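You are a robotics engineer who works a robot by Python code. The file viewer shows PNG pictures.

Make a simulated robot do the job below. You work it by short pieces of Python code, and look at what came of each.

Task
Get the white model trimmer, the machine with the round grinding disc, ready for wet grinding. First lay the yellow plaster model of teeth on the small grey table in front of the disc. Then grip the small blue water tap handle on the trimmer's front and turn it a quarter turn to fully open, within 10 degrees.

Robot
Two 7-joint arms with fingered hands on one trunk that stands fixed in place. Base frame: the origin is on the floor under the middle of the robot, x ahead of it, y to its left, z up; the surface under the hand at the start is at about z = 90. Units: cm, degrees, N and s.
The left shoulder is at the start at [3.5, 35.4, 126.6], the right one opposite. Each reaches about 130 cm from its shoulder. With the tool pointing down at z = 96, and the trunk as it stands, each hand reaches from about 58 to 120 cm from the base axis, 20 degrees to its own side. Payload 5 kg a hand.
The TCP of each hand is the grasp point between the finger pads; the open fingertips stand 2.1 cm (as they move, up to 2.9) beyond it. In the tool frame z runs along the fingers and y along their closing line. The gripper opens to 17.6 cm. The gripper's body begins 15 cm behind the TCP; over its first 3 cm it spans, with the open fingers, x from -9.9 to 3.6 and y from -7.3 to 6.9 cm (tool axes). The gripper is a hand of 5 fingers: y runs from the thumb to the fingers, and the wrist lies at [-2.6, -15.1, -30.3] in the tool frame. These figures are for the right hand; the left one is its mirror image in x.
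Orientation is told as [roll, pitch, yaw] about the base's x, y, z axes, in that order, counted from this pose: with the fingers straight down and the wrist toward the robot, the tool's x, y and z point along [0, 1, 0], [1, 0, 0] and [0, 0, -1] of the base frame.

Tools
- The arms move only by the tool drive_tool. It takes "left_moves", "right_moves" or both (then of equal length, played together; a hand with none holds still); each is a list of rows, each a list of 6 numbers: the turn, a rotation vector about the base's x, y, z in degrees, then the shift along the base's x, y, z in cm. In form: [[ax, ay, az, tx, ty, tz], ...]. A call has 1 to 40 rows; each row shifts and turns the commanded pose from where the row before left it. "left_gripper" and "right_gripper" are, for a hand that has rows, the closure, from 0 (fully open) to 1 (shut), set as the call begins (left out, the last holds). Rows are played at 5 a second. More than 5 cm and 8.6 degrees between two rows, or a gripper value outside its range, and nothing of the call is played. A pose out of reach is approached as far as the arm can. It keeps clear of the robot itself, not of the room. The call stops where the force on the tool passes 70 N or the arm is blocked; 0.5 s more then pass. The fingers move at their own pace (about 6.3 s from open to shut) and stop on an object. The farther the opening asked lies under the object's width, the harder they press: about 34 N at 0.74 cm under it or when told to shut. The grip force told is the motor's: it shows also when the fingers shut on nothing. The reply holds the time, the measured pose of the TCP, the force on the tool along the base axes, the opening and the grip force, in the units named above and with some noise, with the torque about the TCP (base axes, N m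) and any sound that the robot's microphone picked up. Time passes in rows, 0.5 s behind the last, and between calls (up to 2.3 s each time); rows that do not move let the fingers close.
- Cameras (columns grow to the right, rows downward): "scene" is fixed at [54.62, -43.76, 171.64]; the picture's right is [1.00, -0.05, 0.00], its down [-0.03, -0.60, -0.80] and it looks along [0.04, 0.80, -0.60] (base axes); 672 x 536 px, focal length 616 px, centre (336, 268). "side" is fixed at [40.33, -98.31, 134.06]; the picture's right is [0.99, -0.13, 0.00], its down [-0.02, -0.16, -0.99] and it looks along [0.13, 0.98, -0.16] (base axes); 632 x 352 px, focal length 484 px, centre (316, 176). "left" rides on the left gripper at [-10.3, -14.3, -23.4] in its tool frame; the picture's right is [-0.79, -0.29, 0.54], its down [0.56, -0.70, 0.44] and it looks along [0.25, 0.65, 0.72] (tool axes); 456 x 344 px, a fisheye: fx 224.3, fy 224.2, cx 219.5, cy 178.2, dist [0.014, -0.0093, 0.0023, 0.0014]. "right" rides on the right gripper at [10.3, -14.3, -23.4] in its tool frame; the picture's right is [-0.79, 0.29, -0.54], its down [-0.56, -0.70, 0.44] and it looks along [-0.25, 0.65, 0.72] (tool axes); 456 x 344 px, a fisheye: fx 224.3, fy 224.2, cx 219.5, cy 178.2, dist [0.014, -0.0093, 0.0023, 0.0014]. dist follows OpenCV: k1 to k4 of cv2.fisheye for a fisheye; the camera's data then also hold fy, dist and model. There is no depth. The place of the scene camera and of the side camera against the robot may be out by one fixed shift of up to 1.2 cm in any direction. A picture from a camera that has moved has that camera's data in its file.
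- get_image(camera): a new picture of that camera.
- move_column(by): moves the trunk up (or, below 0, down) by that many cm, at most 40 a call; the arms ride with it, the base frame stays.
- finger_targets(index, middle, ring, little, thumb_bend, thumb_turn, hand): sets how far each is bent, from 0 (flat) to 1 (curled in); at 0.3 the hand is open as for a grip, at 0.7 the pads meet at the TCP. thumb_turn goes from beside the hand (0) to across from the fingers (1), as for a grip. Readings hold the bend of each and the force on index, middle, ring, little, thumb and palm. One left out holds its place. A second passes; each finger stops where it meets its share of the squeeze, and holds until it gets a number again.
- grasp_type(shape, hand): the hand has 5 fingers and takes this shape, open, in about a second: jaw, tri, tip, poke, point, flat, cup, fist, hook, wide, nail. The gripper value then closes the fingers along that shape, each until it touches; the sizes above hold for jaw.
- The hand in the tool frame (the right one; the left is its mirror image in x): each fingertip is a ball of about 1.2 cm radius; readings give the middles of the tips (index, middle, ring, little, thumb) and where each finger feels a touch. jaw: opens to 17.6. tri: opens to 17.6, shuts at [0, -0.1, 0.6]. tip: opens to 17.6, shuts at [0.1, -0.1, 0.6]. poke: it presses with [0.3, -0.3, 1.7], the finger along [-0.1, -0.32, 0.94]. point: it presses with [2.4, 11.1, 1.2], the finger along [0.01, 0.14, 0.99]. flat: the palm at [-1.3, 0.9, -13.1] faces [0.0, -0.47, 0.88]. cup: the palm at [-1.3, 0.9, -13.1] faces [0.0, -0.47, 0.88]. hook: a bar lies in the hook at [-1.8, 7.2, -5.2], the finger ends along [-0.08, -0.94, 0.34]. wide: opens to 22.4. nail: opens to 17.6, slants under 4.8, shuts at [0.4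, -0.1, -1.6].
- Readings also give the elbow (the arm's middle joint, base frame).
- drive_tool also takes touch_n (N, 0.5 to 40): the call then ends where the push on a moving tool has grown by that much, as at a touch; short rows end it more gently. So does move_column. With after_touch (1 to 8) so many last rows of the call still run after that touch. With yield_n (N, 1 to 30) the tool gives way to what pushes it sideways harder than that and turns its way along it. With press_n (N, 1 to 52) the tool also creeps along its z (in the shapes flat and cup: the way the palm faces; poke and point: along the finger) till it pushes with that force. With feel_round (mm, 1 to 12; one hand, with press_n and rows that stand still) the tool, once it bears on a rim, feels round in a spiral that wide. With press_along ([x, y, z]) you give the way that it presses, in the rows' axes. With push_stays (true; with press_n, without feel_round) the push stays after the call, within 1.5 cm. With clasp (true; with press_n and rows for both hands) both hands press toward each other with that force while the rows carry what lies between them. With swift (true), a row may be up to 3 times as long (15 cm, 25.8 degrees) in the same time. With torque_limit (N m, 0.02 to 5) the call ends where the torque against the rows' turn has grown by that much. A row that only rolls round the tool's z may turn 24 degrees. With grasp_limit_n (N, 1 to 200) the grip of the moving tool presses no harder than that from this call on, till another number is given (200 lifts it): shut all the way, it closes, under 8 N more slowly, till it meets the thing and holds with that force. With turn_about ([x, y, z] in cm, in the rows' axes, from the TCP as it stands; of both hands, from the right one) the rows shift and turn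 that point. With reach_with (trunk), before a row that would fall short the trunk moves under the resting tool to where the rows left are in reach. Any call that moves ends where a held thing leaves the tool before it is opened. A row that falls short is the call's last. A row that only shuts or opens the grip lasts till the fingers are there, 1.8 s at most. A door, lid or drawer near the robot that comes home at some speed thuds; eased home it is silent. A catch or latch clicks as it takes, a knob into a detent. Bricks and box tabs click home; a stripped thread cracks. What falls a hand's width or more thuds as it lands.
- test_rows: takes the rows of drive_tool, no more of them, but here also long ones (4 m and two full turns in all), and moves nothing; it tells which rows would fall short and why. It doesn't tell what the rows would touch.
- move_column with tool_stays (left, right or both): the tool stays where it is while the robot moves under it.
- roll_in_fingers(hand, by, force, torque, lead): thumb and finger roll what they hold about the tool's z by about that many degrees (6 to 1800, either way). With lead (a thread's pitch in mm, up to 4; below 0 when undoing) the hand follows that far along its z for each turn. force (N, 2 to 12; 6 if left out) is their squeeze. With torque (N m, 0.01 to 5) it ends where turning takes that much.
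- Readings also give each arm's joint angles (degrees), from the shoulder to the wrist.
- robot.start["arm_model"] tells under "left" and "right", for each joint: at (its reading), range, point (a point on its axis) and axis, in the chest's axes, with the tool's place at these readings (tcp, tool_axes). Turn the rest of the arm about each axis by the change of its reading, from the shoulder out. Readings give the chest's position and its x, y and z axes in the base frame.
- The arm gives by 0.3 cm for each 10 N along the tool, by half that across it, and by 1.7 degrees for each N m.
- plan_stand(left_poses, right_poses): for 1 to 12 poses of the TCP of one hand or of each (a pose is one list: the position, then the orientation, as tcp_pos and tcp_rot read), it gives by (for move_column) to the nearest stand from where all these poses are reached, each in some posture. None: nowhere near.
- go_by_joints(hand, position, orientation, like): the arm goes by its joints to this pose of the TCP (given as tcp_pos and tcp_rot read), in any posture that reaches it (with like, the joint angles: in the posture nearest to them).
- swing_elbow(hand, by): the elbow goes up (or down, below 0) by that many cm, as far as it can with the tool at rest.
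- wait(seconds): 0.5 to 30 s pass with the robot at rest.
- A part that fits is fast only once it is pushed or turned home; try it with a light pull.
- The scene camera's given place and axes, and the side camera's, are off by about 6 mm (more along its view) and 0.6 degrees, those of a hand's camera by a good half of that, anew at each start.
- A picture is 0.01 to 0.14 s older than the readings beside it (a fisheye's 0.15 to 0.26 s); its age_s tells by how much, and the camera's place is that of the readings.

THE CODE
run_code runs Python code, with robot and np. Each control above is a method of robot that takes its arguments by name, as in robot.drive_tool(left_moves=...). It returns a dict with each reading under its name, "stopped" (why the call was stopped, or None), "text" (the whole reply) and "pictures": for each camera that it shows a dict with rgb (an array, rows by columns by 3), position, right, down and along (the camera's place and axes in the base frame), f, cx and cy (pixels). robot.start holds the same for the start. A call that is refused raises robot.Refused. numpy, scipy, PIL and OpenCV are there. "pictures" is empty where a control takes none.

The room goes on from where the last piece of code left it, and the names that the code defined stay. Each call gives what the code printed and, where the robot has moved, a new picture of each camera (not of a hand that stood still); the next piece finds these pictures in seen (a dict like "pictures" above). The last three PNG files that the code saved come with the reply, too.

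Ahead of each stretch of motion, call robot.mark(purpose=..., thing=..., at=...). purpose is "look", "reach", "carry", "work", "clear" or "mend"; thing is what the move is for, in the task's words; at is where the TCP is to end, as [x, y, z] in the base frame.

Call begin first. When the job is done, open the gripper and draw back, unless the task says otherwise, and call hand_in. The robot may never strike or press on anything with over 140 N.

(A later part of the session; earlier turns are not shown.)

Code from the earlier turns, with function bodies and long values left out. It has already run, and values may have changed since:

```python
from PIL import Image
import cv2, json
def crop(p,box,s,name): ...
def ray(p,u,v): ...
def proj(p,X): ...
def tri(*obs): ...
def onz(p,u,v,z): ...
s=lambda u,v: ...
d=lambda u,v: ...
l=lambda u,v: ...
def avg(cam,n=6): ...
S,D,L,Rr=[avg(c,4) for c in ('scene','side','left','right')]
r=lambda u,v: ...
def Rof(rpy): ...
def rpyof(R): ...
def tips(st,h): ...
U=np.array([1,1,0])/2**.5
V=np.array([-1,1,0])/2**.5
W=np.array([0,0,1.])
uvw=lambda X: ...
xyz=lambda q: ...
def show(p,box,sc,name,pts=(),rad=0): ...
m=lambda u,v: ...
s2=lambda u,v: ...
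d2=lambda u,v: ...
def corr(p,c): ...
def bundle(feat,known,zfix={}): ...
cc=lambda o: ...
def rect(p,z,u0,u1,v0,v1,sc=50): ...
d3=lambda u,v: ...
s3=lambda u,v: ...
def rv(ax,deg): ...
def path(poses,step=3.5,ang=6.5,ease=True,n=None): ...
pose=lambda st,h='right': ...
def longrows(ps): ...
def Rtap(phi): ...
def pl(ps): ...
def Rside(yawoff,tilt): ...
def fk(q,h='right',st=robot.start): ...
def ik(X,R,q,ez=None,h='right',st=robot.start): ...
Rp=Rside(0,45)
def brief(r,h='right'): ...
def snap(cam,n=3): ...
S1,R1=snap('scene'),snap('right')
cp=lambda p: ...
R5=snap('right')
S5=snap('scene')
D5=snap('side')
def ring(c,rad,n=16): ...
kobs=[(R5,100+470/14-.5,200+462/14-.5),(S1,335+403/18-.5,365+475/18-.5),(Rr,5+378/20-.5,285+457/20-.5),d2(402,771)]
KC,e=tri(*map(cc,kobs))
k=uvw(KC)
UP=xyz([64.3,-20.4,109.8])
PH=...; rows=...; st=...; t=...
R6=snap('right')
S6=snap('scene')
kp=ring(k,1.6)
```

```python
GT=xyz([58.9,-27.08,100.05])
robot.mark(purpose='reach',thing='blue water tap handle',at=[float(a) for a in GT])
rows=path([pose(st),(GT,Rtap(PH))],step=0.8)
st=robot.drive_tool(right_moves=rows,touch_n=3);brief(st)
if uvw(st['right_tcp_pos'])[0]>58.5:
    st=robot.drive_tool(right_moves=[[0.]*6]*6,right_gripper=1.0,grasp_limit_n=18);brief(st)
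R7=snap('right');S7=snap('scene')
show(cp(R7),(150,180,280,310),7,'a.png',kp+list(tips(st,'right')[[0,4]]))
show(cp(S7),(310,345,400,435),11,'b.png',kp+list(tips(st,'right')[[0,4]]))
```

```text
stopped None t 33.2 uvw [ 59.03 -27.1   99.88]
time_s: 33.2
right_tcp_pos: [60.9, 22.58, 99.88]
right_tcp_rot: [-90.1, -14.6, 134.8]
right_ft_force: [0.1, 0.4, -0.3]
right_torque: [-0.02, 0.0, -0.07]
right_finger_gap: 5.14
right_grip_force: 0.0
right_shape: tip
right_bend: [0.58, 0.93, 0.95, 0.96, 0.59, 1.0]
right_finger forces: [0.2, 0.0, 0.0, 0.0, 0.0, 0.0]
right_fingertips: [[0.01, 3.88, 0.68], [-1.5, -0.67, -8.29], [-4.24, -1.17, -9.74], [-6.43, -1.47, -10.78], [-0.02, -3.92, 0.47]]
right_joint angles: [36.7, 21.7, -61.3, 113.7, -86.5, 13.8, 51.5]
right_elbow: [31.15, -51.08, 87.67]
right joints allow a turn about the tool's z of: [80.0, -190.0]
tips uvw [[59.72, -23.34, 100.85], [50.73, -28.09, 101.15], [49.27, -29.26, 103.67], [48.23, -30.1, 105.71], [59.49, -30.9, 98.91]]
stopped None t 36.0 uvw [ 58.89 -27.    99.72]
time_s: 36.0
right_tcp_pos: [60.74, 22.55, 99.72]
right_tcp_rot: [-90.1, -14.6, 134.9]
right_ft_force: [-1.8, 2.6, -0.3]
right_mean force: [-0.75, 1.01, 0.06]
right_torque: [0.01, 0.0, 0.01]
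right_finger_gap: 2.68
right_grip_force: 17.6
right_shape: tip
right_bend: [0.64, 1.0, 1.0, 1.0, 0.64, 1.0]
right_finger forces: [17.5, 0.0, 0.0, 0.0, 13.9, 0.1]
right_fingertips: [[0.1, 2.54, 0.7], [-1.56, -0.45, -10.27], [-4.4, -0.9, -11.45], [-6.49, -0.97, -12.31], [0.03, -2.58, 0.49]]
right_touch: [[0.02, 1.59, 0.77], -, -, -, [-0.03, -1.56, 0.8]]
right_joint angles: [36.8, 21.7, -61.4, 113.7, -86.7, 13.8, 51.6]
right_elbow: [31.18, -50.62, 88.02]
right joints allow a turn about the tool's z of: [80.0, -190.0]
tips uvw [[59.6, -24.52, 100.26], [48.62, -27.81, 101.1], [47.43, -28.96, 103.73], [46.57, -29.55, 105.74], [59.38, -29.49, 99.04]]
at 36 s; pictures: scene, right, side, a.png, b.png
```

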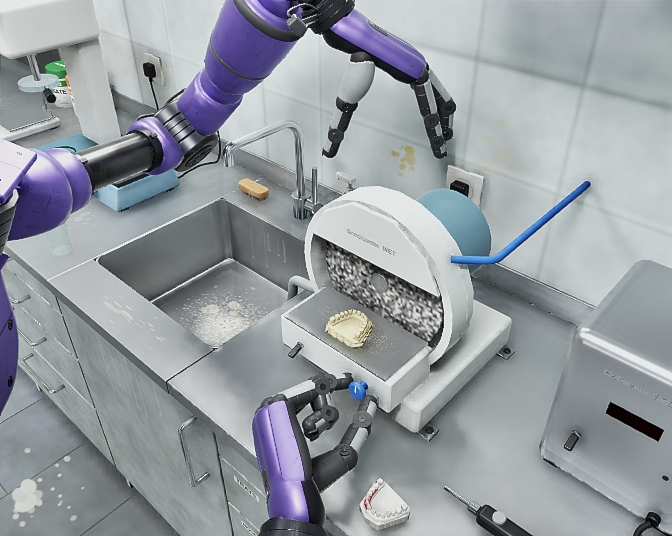

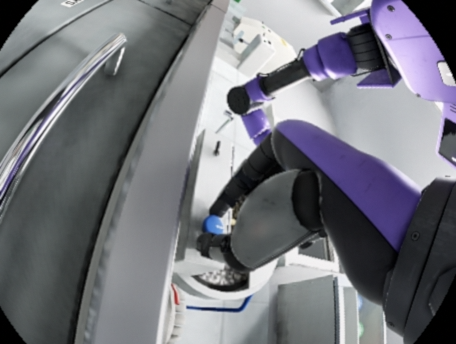

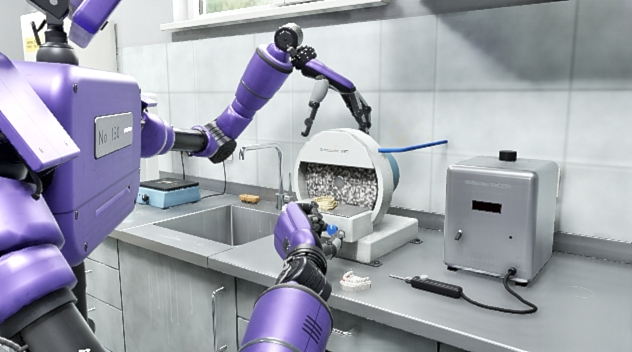

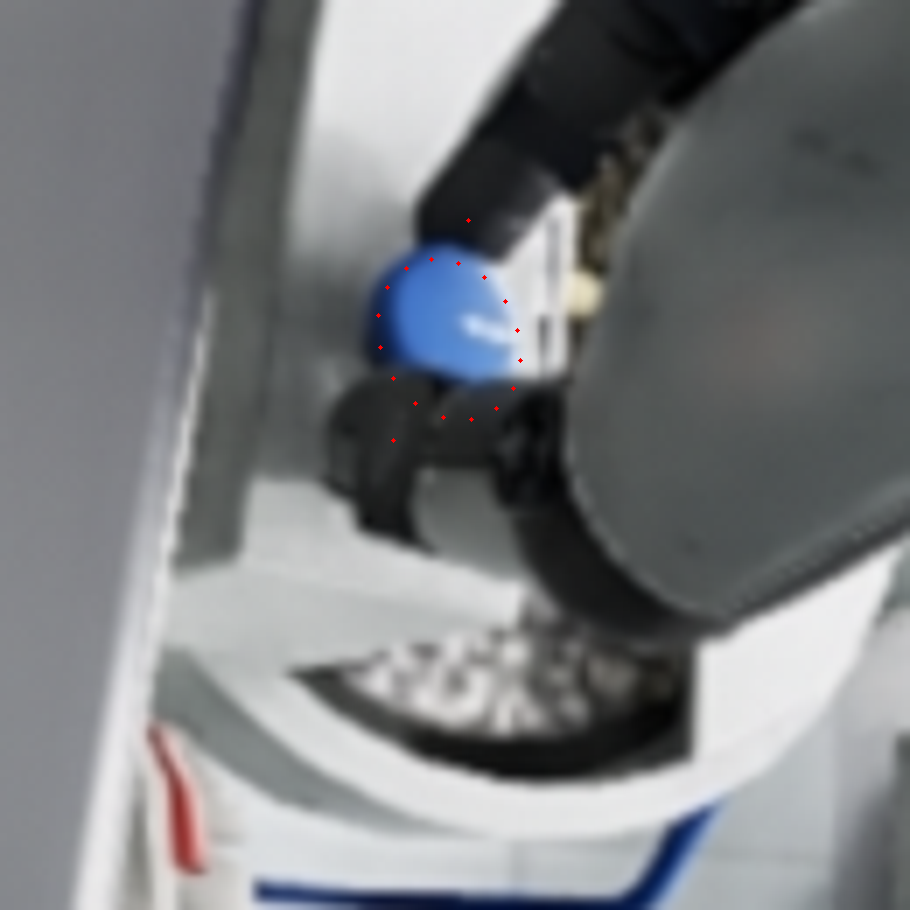

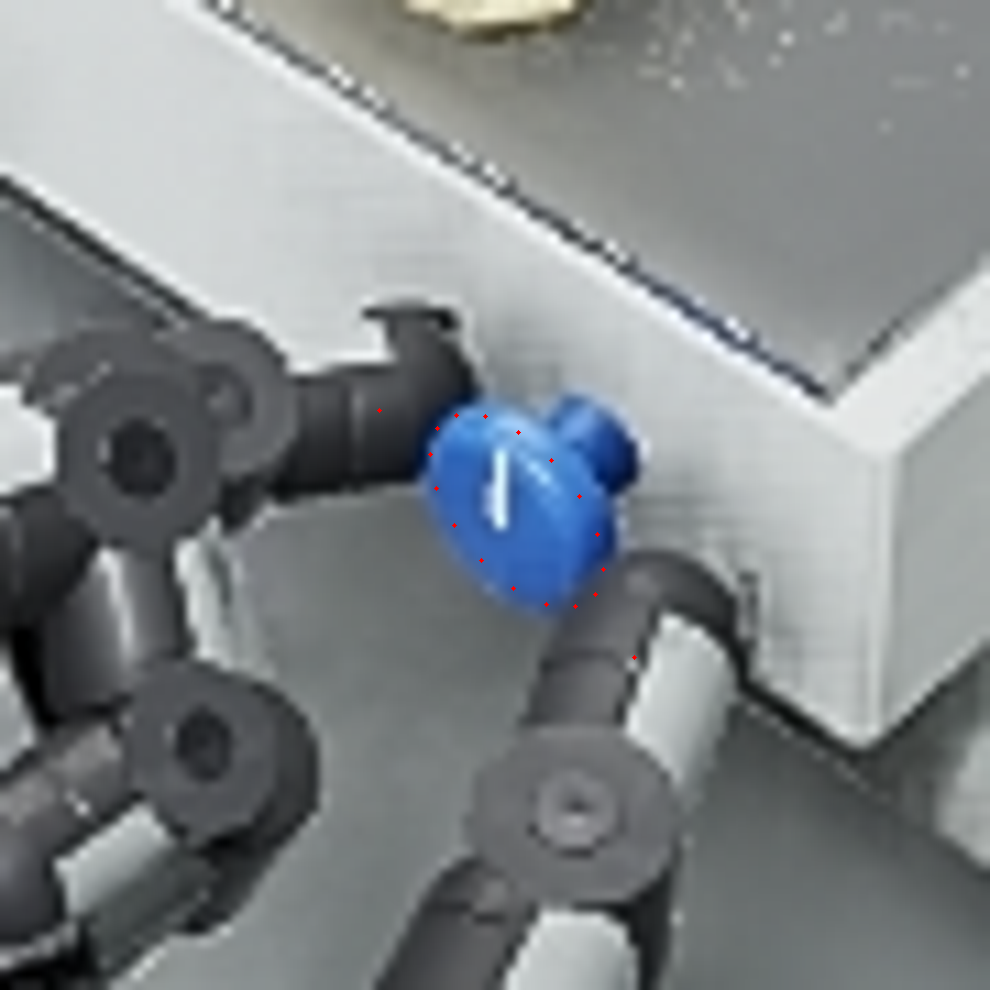

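```python
def face(p,u=59.05,half=2.4,sc=100):
    p=cp(p);zz,vv=np.meshgrid(np.arange(half,-half,-1/sc)+k[2],np.arange(half,-half,-1/sc)+k[1],indexing='ij')
    q=proj(p,xyz(np.stack([0*vv+u,vv,zz],-1))).astype(np.float32)
    return cv2.remap(p['rgb'],q[...,0],q[...,1],cv2.INTER_CUBIC)
def turn(ds): return [[float(a) for a in np.r_[-U*x,0,0,0]] for x in ds]
robot.mark(purpose='work',thing='blue water tap handle',at=st['right_tcp_pos'])
st=robot.drive_tool(right_moves=turn([1.5,2,2.5,3,3,3,3]),torque_limit=0.3);brief(st)
S8=snap('scene');R8=snap('right')
Image.fromarray(np.vstack([np.hstack([face(S6),face(S7),face(S8)]),np.hstack([face(R6),face(R7),face(R8)])])).save('a.png')
```

```text
stopped None t 37.8 uvw [ 58.87 -27.06  99.76]
time_s: 37.8
right_tcp_pos: [60.76, 22.49, 99.76]
right_tcp_rot: [-90.3, 3.0, 135.0]
right_ft_force: [-2.7, 0.5, 0.1]
right_torque: [0.12, 0.21, 0.03]
right_finger_gap: 2.61
right_grip_force: 17.7
right_shape: tip
right_bend: [0.63, 1.0, 1.0, 1.0, 0.64, 1.0]
right_finger forces: [16.5, 0.0, 0.1, 0.0, 15.4, 0.1]
right_fingertips: [[0.04, 2.59, 0.67], [-1.56, -0.45, -10.27], [-4.36, -0.68, -11.44], [-6.49, -0.97, -12.31], [0.29, -2.54, 0.56]]
right_touch: [[0.07, 1.72, 0.76], -, -, -, [0.12, -1.51, 0.79]]
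right_joint angles: [41.4, 22.3, -62.7, 116.7, -113.8, 22.6, 68.6]
right_elbow: [34.27, -51.36, 90.49]
right joints allow a turn about the tool's z of: [100.0, -170.0]
tips uvw [[59.54, -24.48, 99.59], [48.59, -27.43, 101.29], [47.4, -27.51, 104.09], [46.52, -27.69, 106.23], [59.43, -29.61, 99.61]]
at 38 s; pictures: scene, right, side, a.png
```

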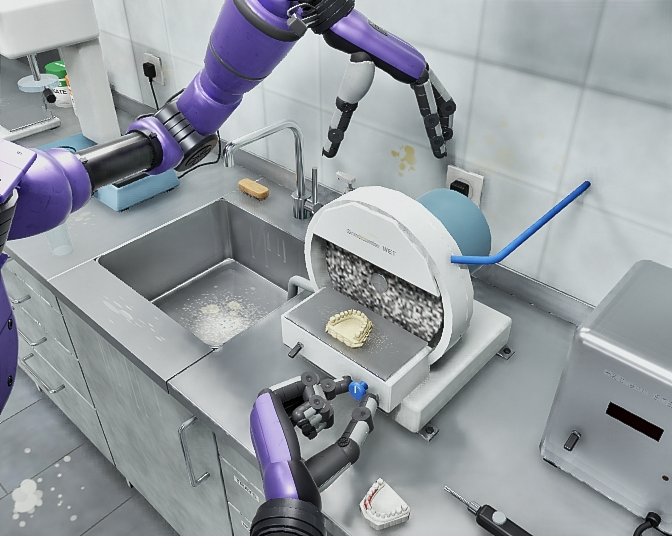

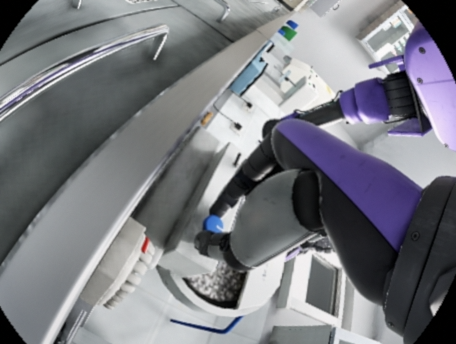

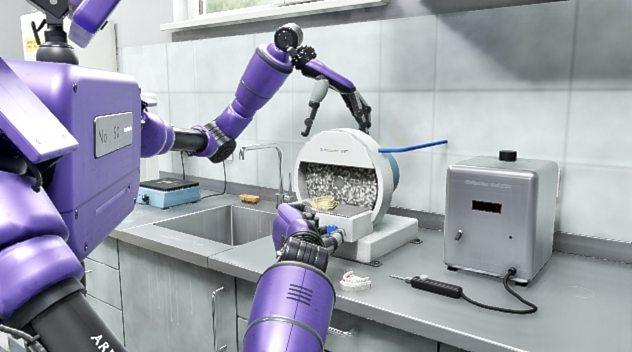

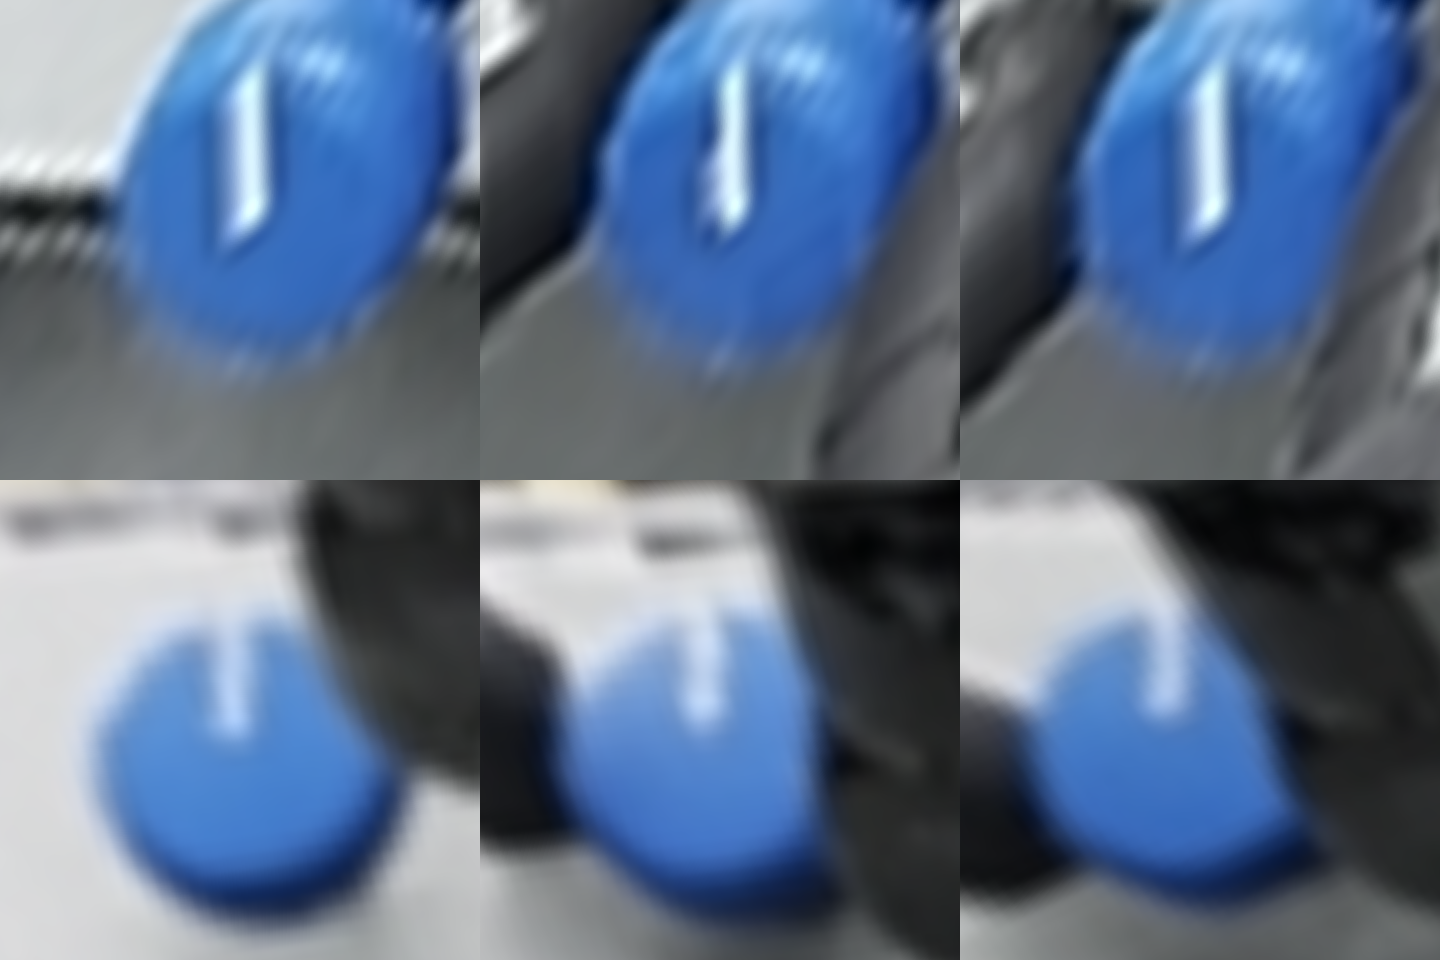

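```python
Pt,Rt=pose(st)
for px in ((360,455),(371,428),(325,487)):
    print('thumb outer edge, tool frame',((onz(cp(S8),*px,99.3)-Pt)@Rt).round(1))
print(robot.test_rows(right_moves=turn([-5]*23))['text'])
robot.mark(purpose='work',thing='blue water tap handle',at=st['right_tcp_pos'])
st=robot.drive_tool(right_moves=turn([-2]+[-3]*9),torque_limit=0.5);brief(st)
S9=snap('scene');R9=snap('right')
Image.fromarray(np.vstack([np.hstack([face(S8),face(S9)]),np.hstack([face(R8),face(R9)])])).save('a.png')
```

```text
thumb outer edge, tool frame [ 0.8 -7.8 -7.5]
thumb outer edge, tool frame [ 0.8 -5.9 -2.8]
thumb outer edge, tool frame [  0.8  -7.6 -14.6]
every row is in reach
right fingertips at the last pose, as now bent (base frame): [[61.9, 22.4, 102.4], [54.4, 14.3, 99.1], [55.4, 11.7, 97.8], [56.1, 9.8, 96.7], [60.3, 23.7, 97.8]]
stopped None t 40.2 uvw [ 58.94 -26.88  99.66]
time_s: 40.2
right_tcp_pos: [60.69, 22.67, 99.66]
right_tcp_rot: [-89.3, -25.5, 134.7]
right_ft_force: [-5.1, 5.9, 0.2]
right_torque: [-0.01, -0.03, 0.01]
right_finger_gap: 2.74
right_grip_force: 18.1
right_shape: tip
right_bend: [0.64, 1.0, 1.0, 1.0, 0.64, 1.0]
right_finger forces: [19.2, 0.0, 0.0, 0.1, 13.9, 0.0]
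right_fingertips: [[0.2, 2.45, 0.64], [-1.56, -0.45, -10.27], [-4.36, -0.68, -11.44], [-6.58, -0.88, -12.3], [-0.09, -2.62, 0.38]]
right_touch: [[-0.06, 1.61, 0.73], -, -, -, [-0.18, -1.57, 0.81]]
right_joint angles: [29.5, 18.2, -55.6, 111.8, -71.4, 15.9, 40.2]
right_elbow: [26.72, -48.23, 83.73]
right joints allow a turn about the tool's z of: [70.0, -10.0]
tips uvw [[59.59, -24.59, 100.53], [48.69, -27.96, 100.99], [47.55, -29.38, 103.43], [46.71, -30.51, 105.36], [59.31, -29.29, 98.61]]
at 40 s; pictures: scene, right, side, a.png
```

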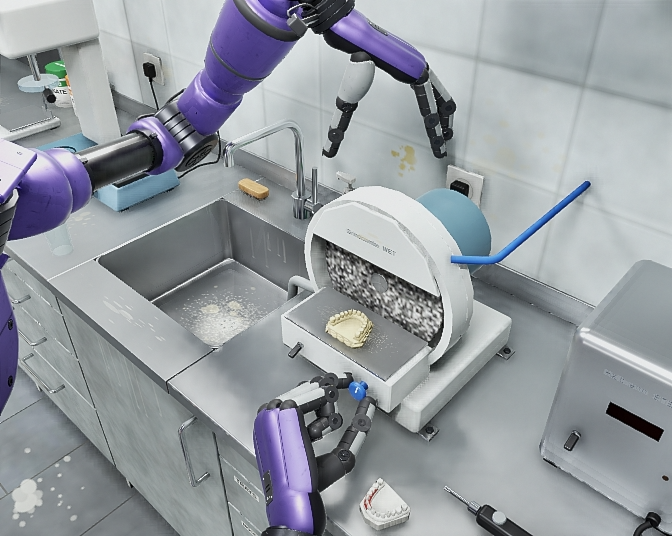

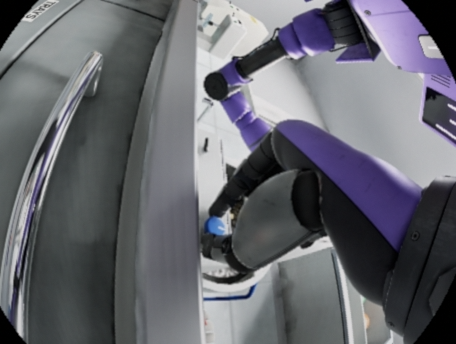

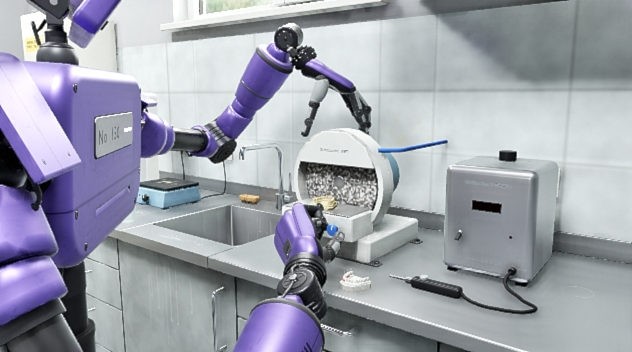

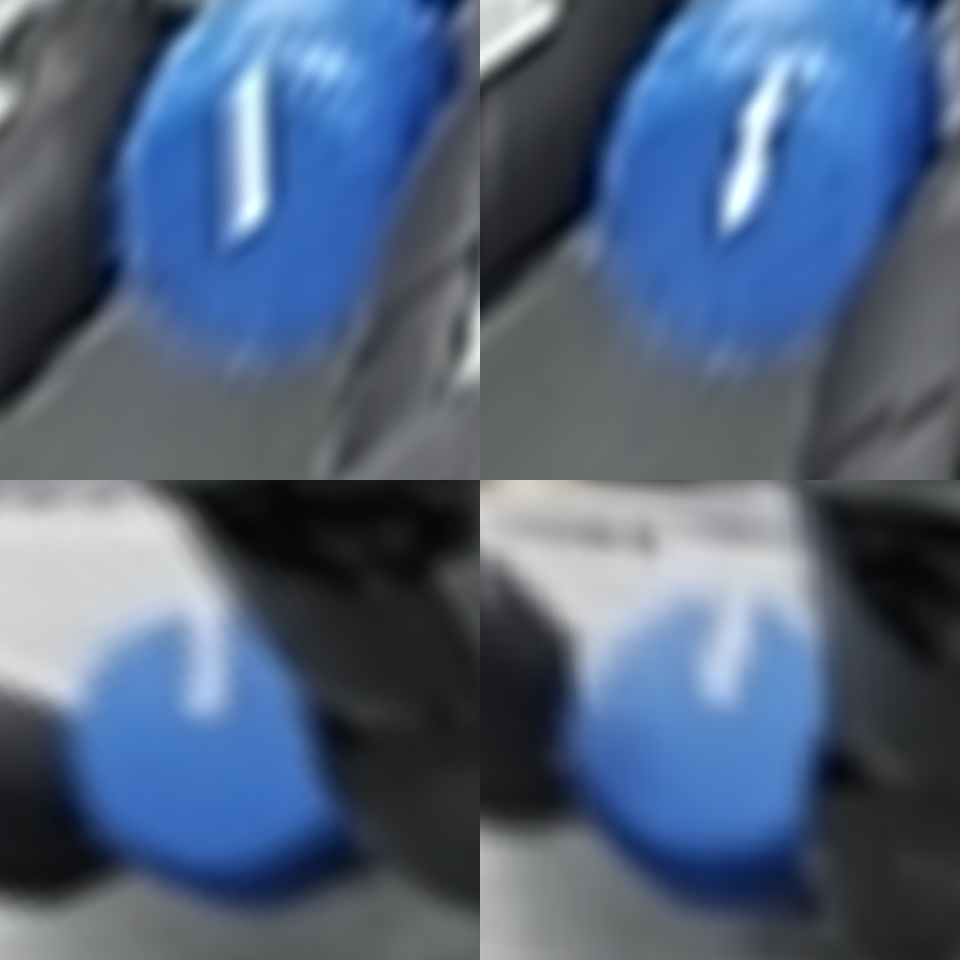

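```python
t=robot.test_rows(right_moves=turn([-4]*21))['text'];print(t)
if t.startswith('every row'):
    st=robot.drive_tool(right_moves=turn([-2,-3]+[-4]*10+[-3,-2]),torque_limit=0.2);brief(st)
    S10=snap('scene');R10=snap('right');D10=snap('side')
    Image.fromarray(np.hstack([face(S10),face(R10),face(D10)])).save('a.png')
```

```text
every row is in reach
right fingertips at the last pose, as now bent (base frame): [[61.8, 22.6, 102.4], [54.4, 14.3, 99.2], [55.5, 11.7, 97.9], [56.2, 9.7, 96.9], [60.6, 23.3, 97.5]]
stopped None t 43.4 uvw [ 58.86 -26.84  99.95]
time_s: 43.4
right_tcp_pos: [60.6, 22.64, 99.95]
right_tcp_rot: [-88.3, -75.8, 133.5]
right_ft_force: [-9.4, 6.4, -0.3]
right_torque: [-0.01, 0.03, 0.04]
right_finger_gap: 2.78
right_grip_force: 17.9
right_shape: tip
right_bend: [0.64, 1.0, 1.0, 1.0, 0.64, 1.0]
right_finger forces: [18.4, 0.1, 0.0, 0.0, 16.2, 0.1]
right_fingertips: [[0.07, 2.36, 0.74], [-1.56, -0.45, -10.27], [-4.36, -0.68, -11.44], [-6.53, -0.99, -12.38], [-0.09, -2.56, 0.48]]
right_touch: [[-0.13, 1.57, 0.79], -, -, -, [-0.11, -1.55, 0.74]]
right_joint angles: [3.7, -2.6, -38.1, 105.1, -39.5, 24.9, 27.5]
right_elbow: [6.72, -31.03, 76.75]
right joints allow a turn about the tool's z of: [20.0, -140.0]
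tips uvw [[59.61, -26.19, 102.22], [48.59, -28.49, 99.97], [47.43, -31.26, 100.44], [46.5, -33.45, 100.68], [59.32, -27.56, 97.49]]
at 43 s; pictures: scene, right, side, a.png
```

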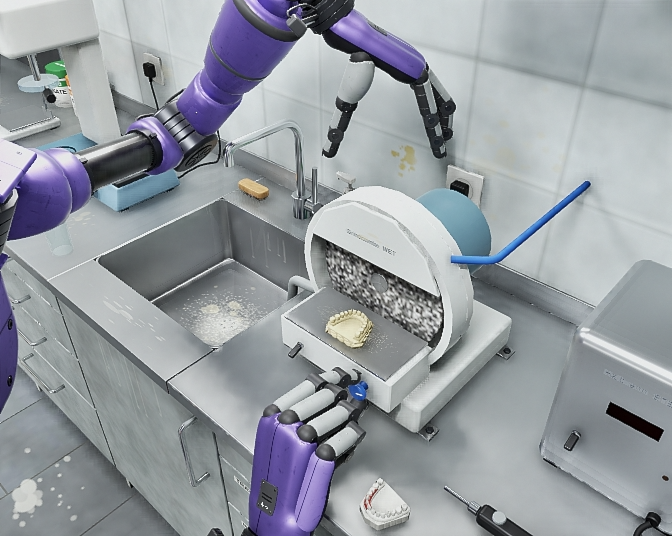

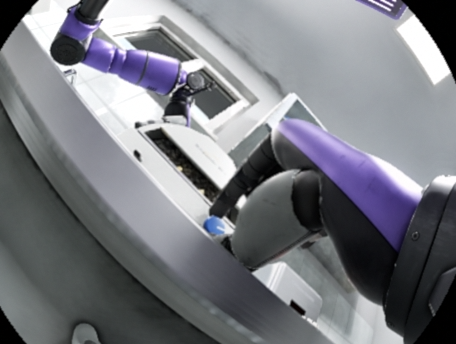

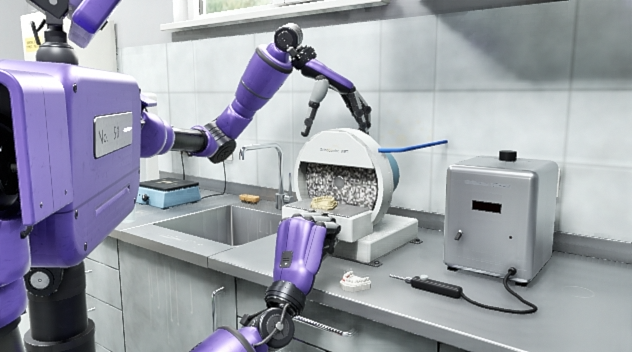

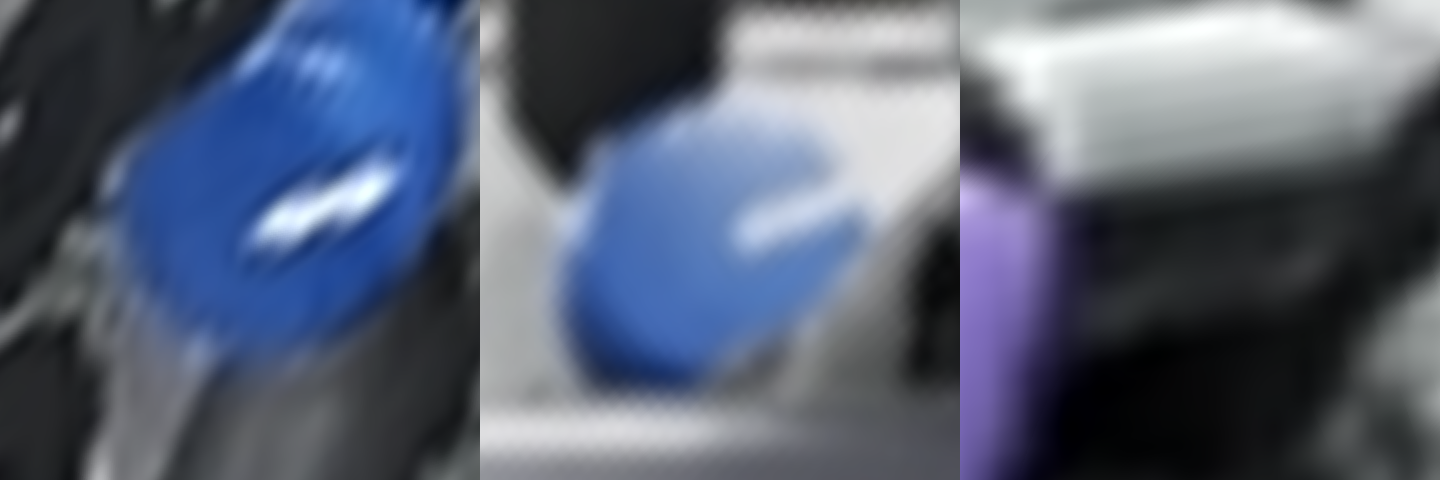

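```python
rows=np.array(turn([-2,-3,-3,-3,-3,-3,-2,-2,-2,-1.5,-1.5,-1,-1,-1,-1,-1,-1]));rows[:5,3:]+=V*0.05;rows=rows.tolist()
t=robot.test_rows(right_moves=rows)['text'];print(t)
if t.startswith('every row'):
    st=robot.drive_tool(right_moves=rows,torque_limit=0.15);brief(st)
    S11=snap('scene');R11=snap('right');D11=snap('side')
    Image.fromarray(np.hstack([face(S11),face(R11)])).save('a.png')
```

```text
every row is in reach
right fingertips at the last pose, as now bent (base frame): [[61.5, 22.8, 102.3], [54.2, 14.5, 99.2], [55.3, 11.8, 98.0], [56.0, 9.8, 97.1], [60.4, 23.6, 97.5]]
stopped stopped in row 16 (right hand): the torque grew by the amount asked; the commanded pose is now the measured one t 47.7 uvw [ 58.73 -26.53 100.14]
time_s: 47.7
right_tcp_pos: [60.29, 22.77, 100.14]
right_tcp_rot: [89.2, -75.6, -43.9]
right_ft_force: [-3.3, 5.2, 0.3]
right_torque: [-0.19, -0.04, 0.1]
right_finger_gap: 2.54
right_grip_force: 18.2
right_shape: tip
right_bend: [0.64, 1.0, 1.0, 1.0, 0.64, 1.0]
right_finger forces: [17.0, 0.1, 0.0, 0.0, 16.6, 0.0]
right_fingertips: [[0.13, 2.34, 0.76], [-1.56, -0.45, -10.27], [-4.36, -0.68, -11.44], [-6.53, -0.99, -12.38], [-0.28, -2.65, 0.56]]
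right_touch: [[0.05, 1.48, 0.77], -, -, -, [-0.19, -1.63, 0.83]]
right_joint angles: [-1.5, -6.9, -41.5, 104.1, 0.2, 21.5, 6.8]
right_elbow: [1.98, -27.11, 77.17]
right joints allow a turn about the tool's z of: [10.0, -180.0]
heard: click
stopped in row 16 (right hand): the torque grew by the amount asked; the commanded pose is now the measured one
tips uvw [[59.5, -26.98, 102.44], [48.47, -27.99, 99.35], [47.31, -30.65, 98.44], [46.38, -32.68, 97.6], [59.28, -26.14, 97.5]]
at 48 s; pictures: scene, right, side, a.png
```

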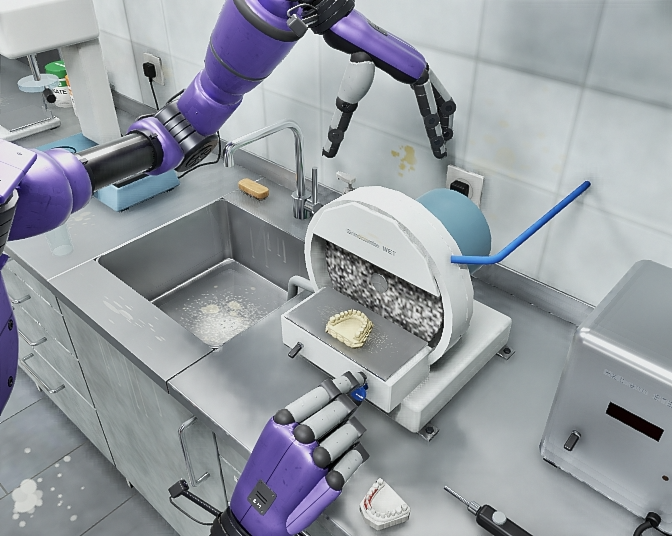

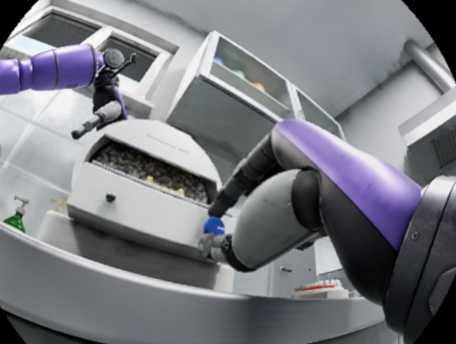

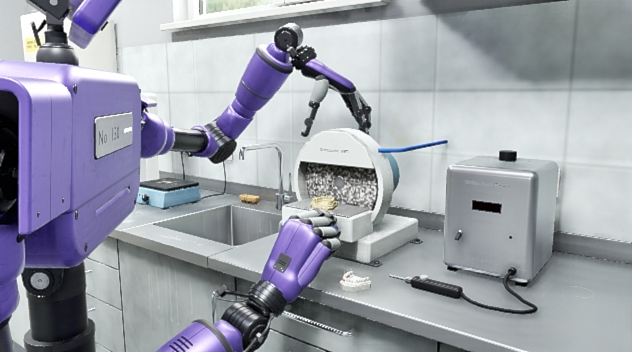

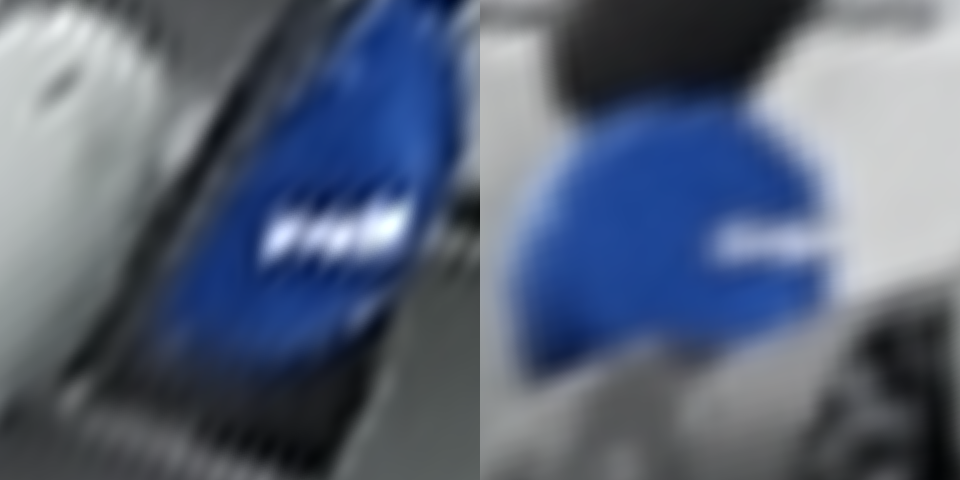

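```python
Pt,Rt=pose(st)
END=xyz([49,-29,111])
rows=path([(Pt,Rt),(Pt+xyz([-3.5,0,.3]),Rt),(xyz([52,-27.5,104]),Rtap(2)),(END,Rtap(25))],step=1.5,ang=4.5)
t=robot.test_rows(right_moves=rows)['text'];print(len(rows),t)
if t.startswith('every row'):
    robot.mark(purpose='clear',thing='blue water tap handle',at=[float(a) for a in END])
    st=robot.drive_tool(right_moves=[[0.]*6]*6+rows[:7],right_gripper=0.72);brief(st)
    if st['stopped'] is None:
        st=robot.drive_tool(right_moves=rows[7:],right_gripper=0.0);brief(st)
    S12=snap('scene');R12=snap('right');D12=snap('side')
    Image.fromarray(np.hstack([face(S12),face(R12),face(D12)])).save('a.png')
    show(cp(S12),(270,220,480,440),5,'b.png')
```

```text
14 every row is in reach
right fingertips at the last pose, as now bent (base frame): [[55.0, 15.4, 113.1], [49.2, 5.7, 111.2], [50.3, 3.0, 112.2], [51.1, 0.8, 112.8], [56.7, 13.5, 108.8]]
stopped None t 52.1 uvw [ 52.35 -27.5  103.53]
time_s: 52.1
right_tcp_pos: [56.46, 17.57, 103.53]
right_tcp_rot: [98.0, -89.7, -52.8]
right_ft_force: [-0.1, 1.1, 0.1]
right_torque: [0.0, -0.01, -0.04]
right_finger_gap: 5.08
right_grip_force: 0.1
right_shape: tip
right_bend: [0.58, 0.93, 0.95, 0.96, 0.58, 1.0]
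right_finger forces: [0.1, 0.0, 0.1, 0.0, 0.0, 0.0]
right_fingertips: [[0.04, 3.73, 0.69], [-1.49, -0.71, -8.3], [-4.28, -1.19, -9.72], [-6.38, -1.52, -10.9], [0.05, -3.82, 0.54]]
right_joint angles: [1.8, 5.6, -44.8, 115.2, 4.6, 17.5, -2.2]
right_elbow: [4.56, -37.8, 76.51]
right joints allow a turn about the tool's z of: [40.0, -180.0]
tips uvw [[53.03, -27.48, 107.26], [44.05, -29.01, 102.81], [42.64, -31.81, 102.31], [41.47, -33.91, 101.97], [52.89, -27.43, 99.71]]
stopped None t 54.1 uvw [ 49.02 -29.08 110.98]
time_s: 54.1
right_tcp_pos: [55.23, 14.1, 110.98]
right_tcp_rot: [-90.2, -65.7, 135.3]
right_ft_force: [-0.8, 0.2, -1.4]
right_torque: [0.17, -0.11, -0.06]
right_finger_gap: 16.91
right_grip_force: 0.1
right_shape: tip
right_bend: [0.3, 0.93, 0.95, 0.96, 0.31, 0.97]
right_finger forces: [0.0, 0.0, 0.0, 0.1, 0.1, 0.1]
right_fingertips: [[0.03, 10.02, 0.49], [-1.44, -0.74, -8.21], [-4.28, -1.19, -9.72], [-6.38, -1.52, -10.9], [-0.04, -10.13, 0.36]]
right_joint angles: [15.5, 19.1, -48.3, 126.6, -0.7, 6.1, -3.3]
right_elbow: [15.87, -49.13, 80.22]
right joints allow a turn about the tool's z of: [60.0, -170.0]
tips uvw [[49.49, -24.93, 120.1], [40.82, -30.72, 110.89], [39.31, -33.49, 111.64], [38.14, -35.55, 112.2], [49.41, -33.29, 101.76]]
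at 55 s; pictures: scene, right, side, a.png, b.png
```

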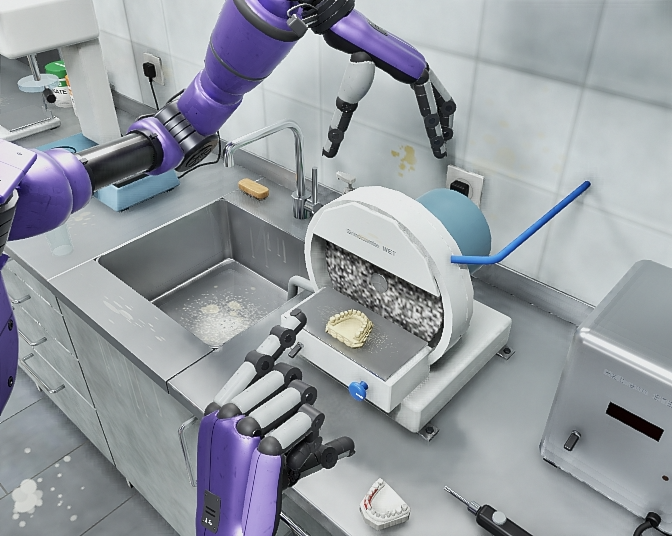

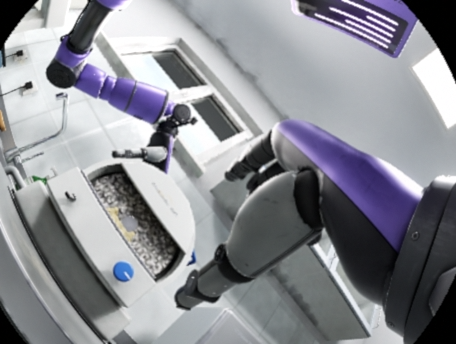

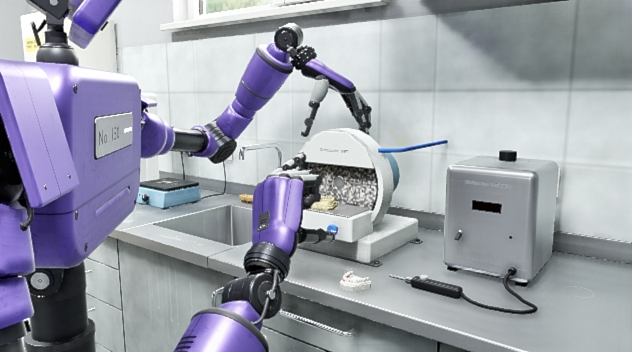

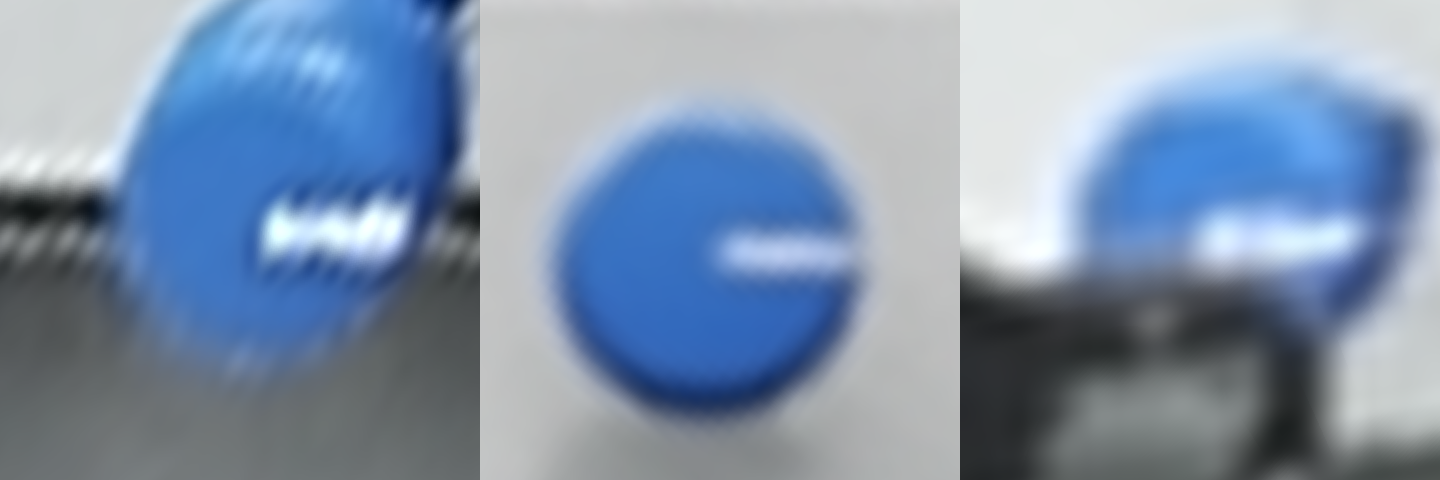

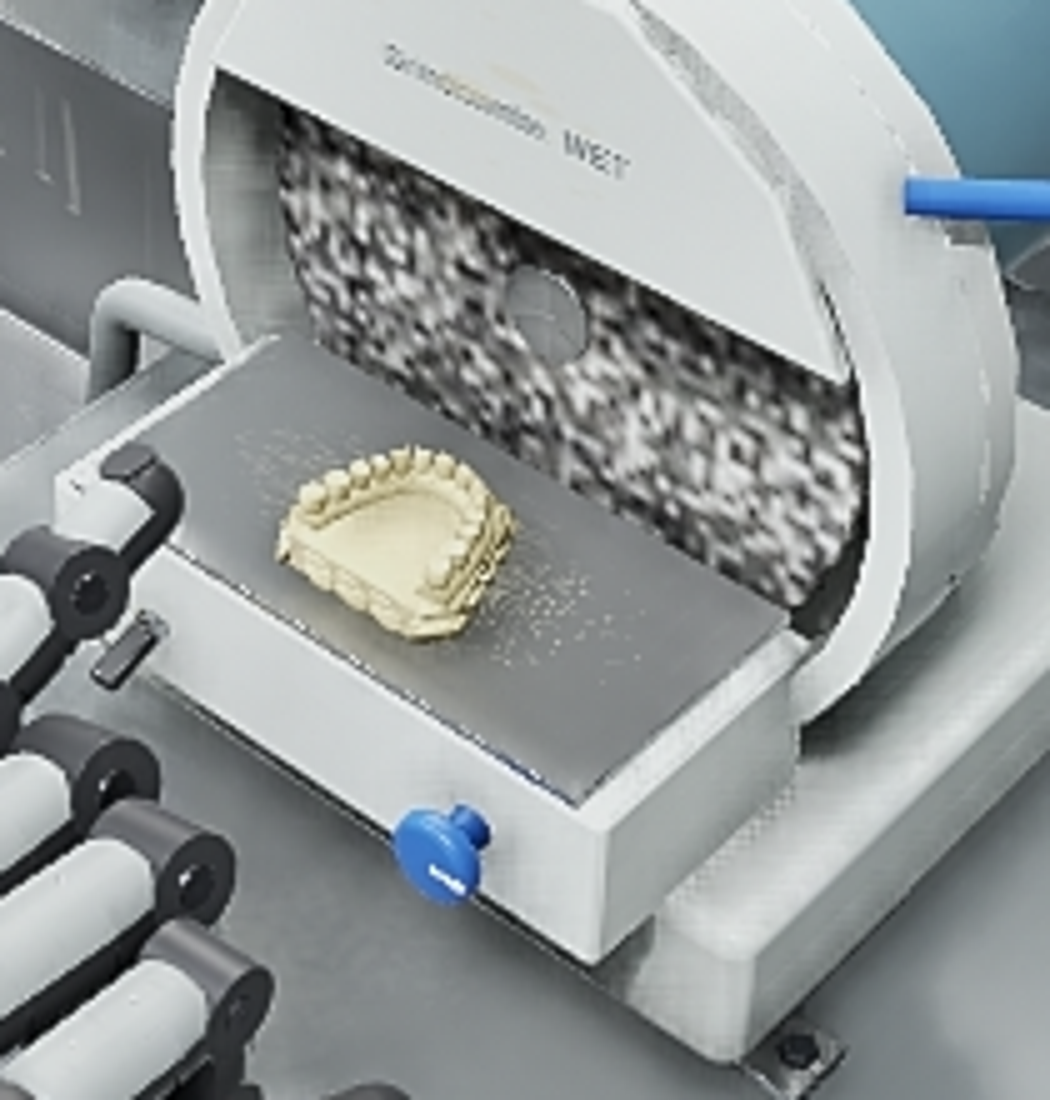

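Request:
hand_in()

```text
Handed in.
```

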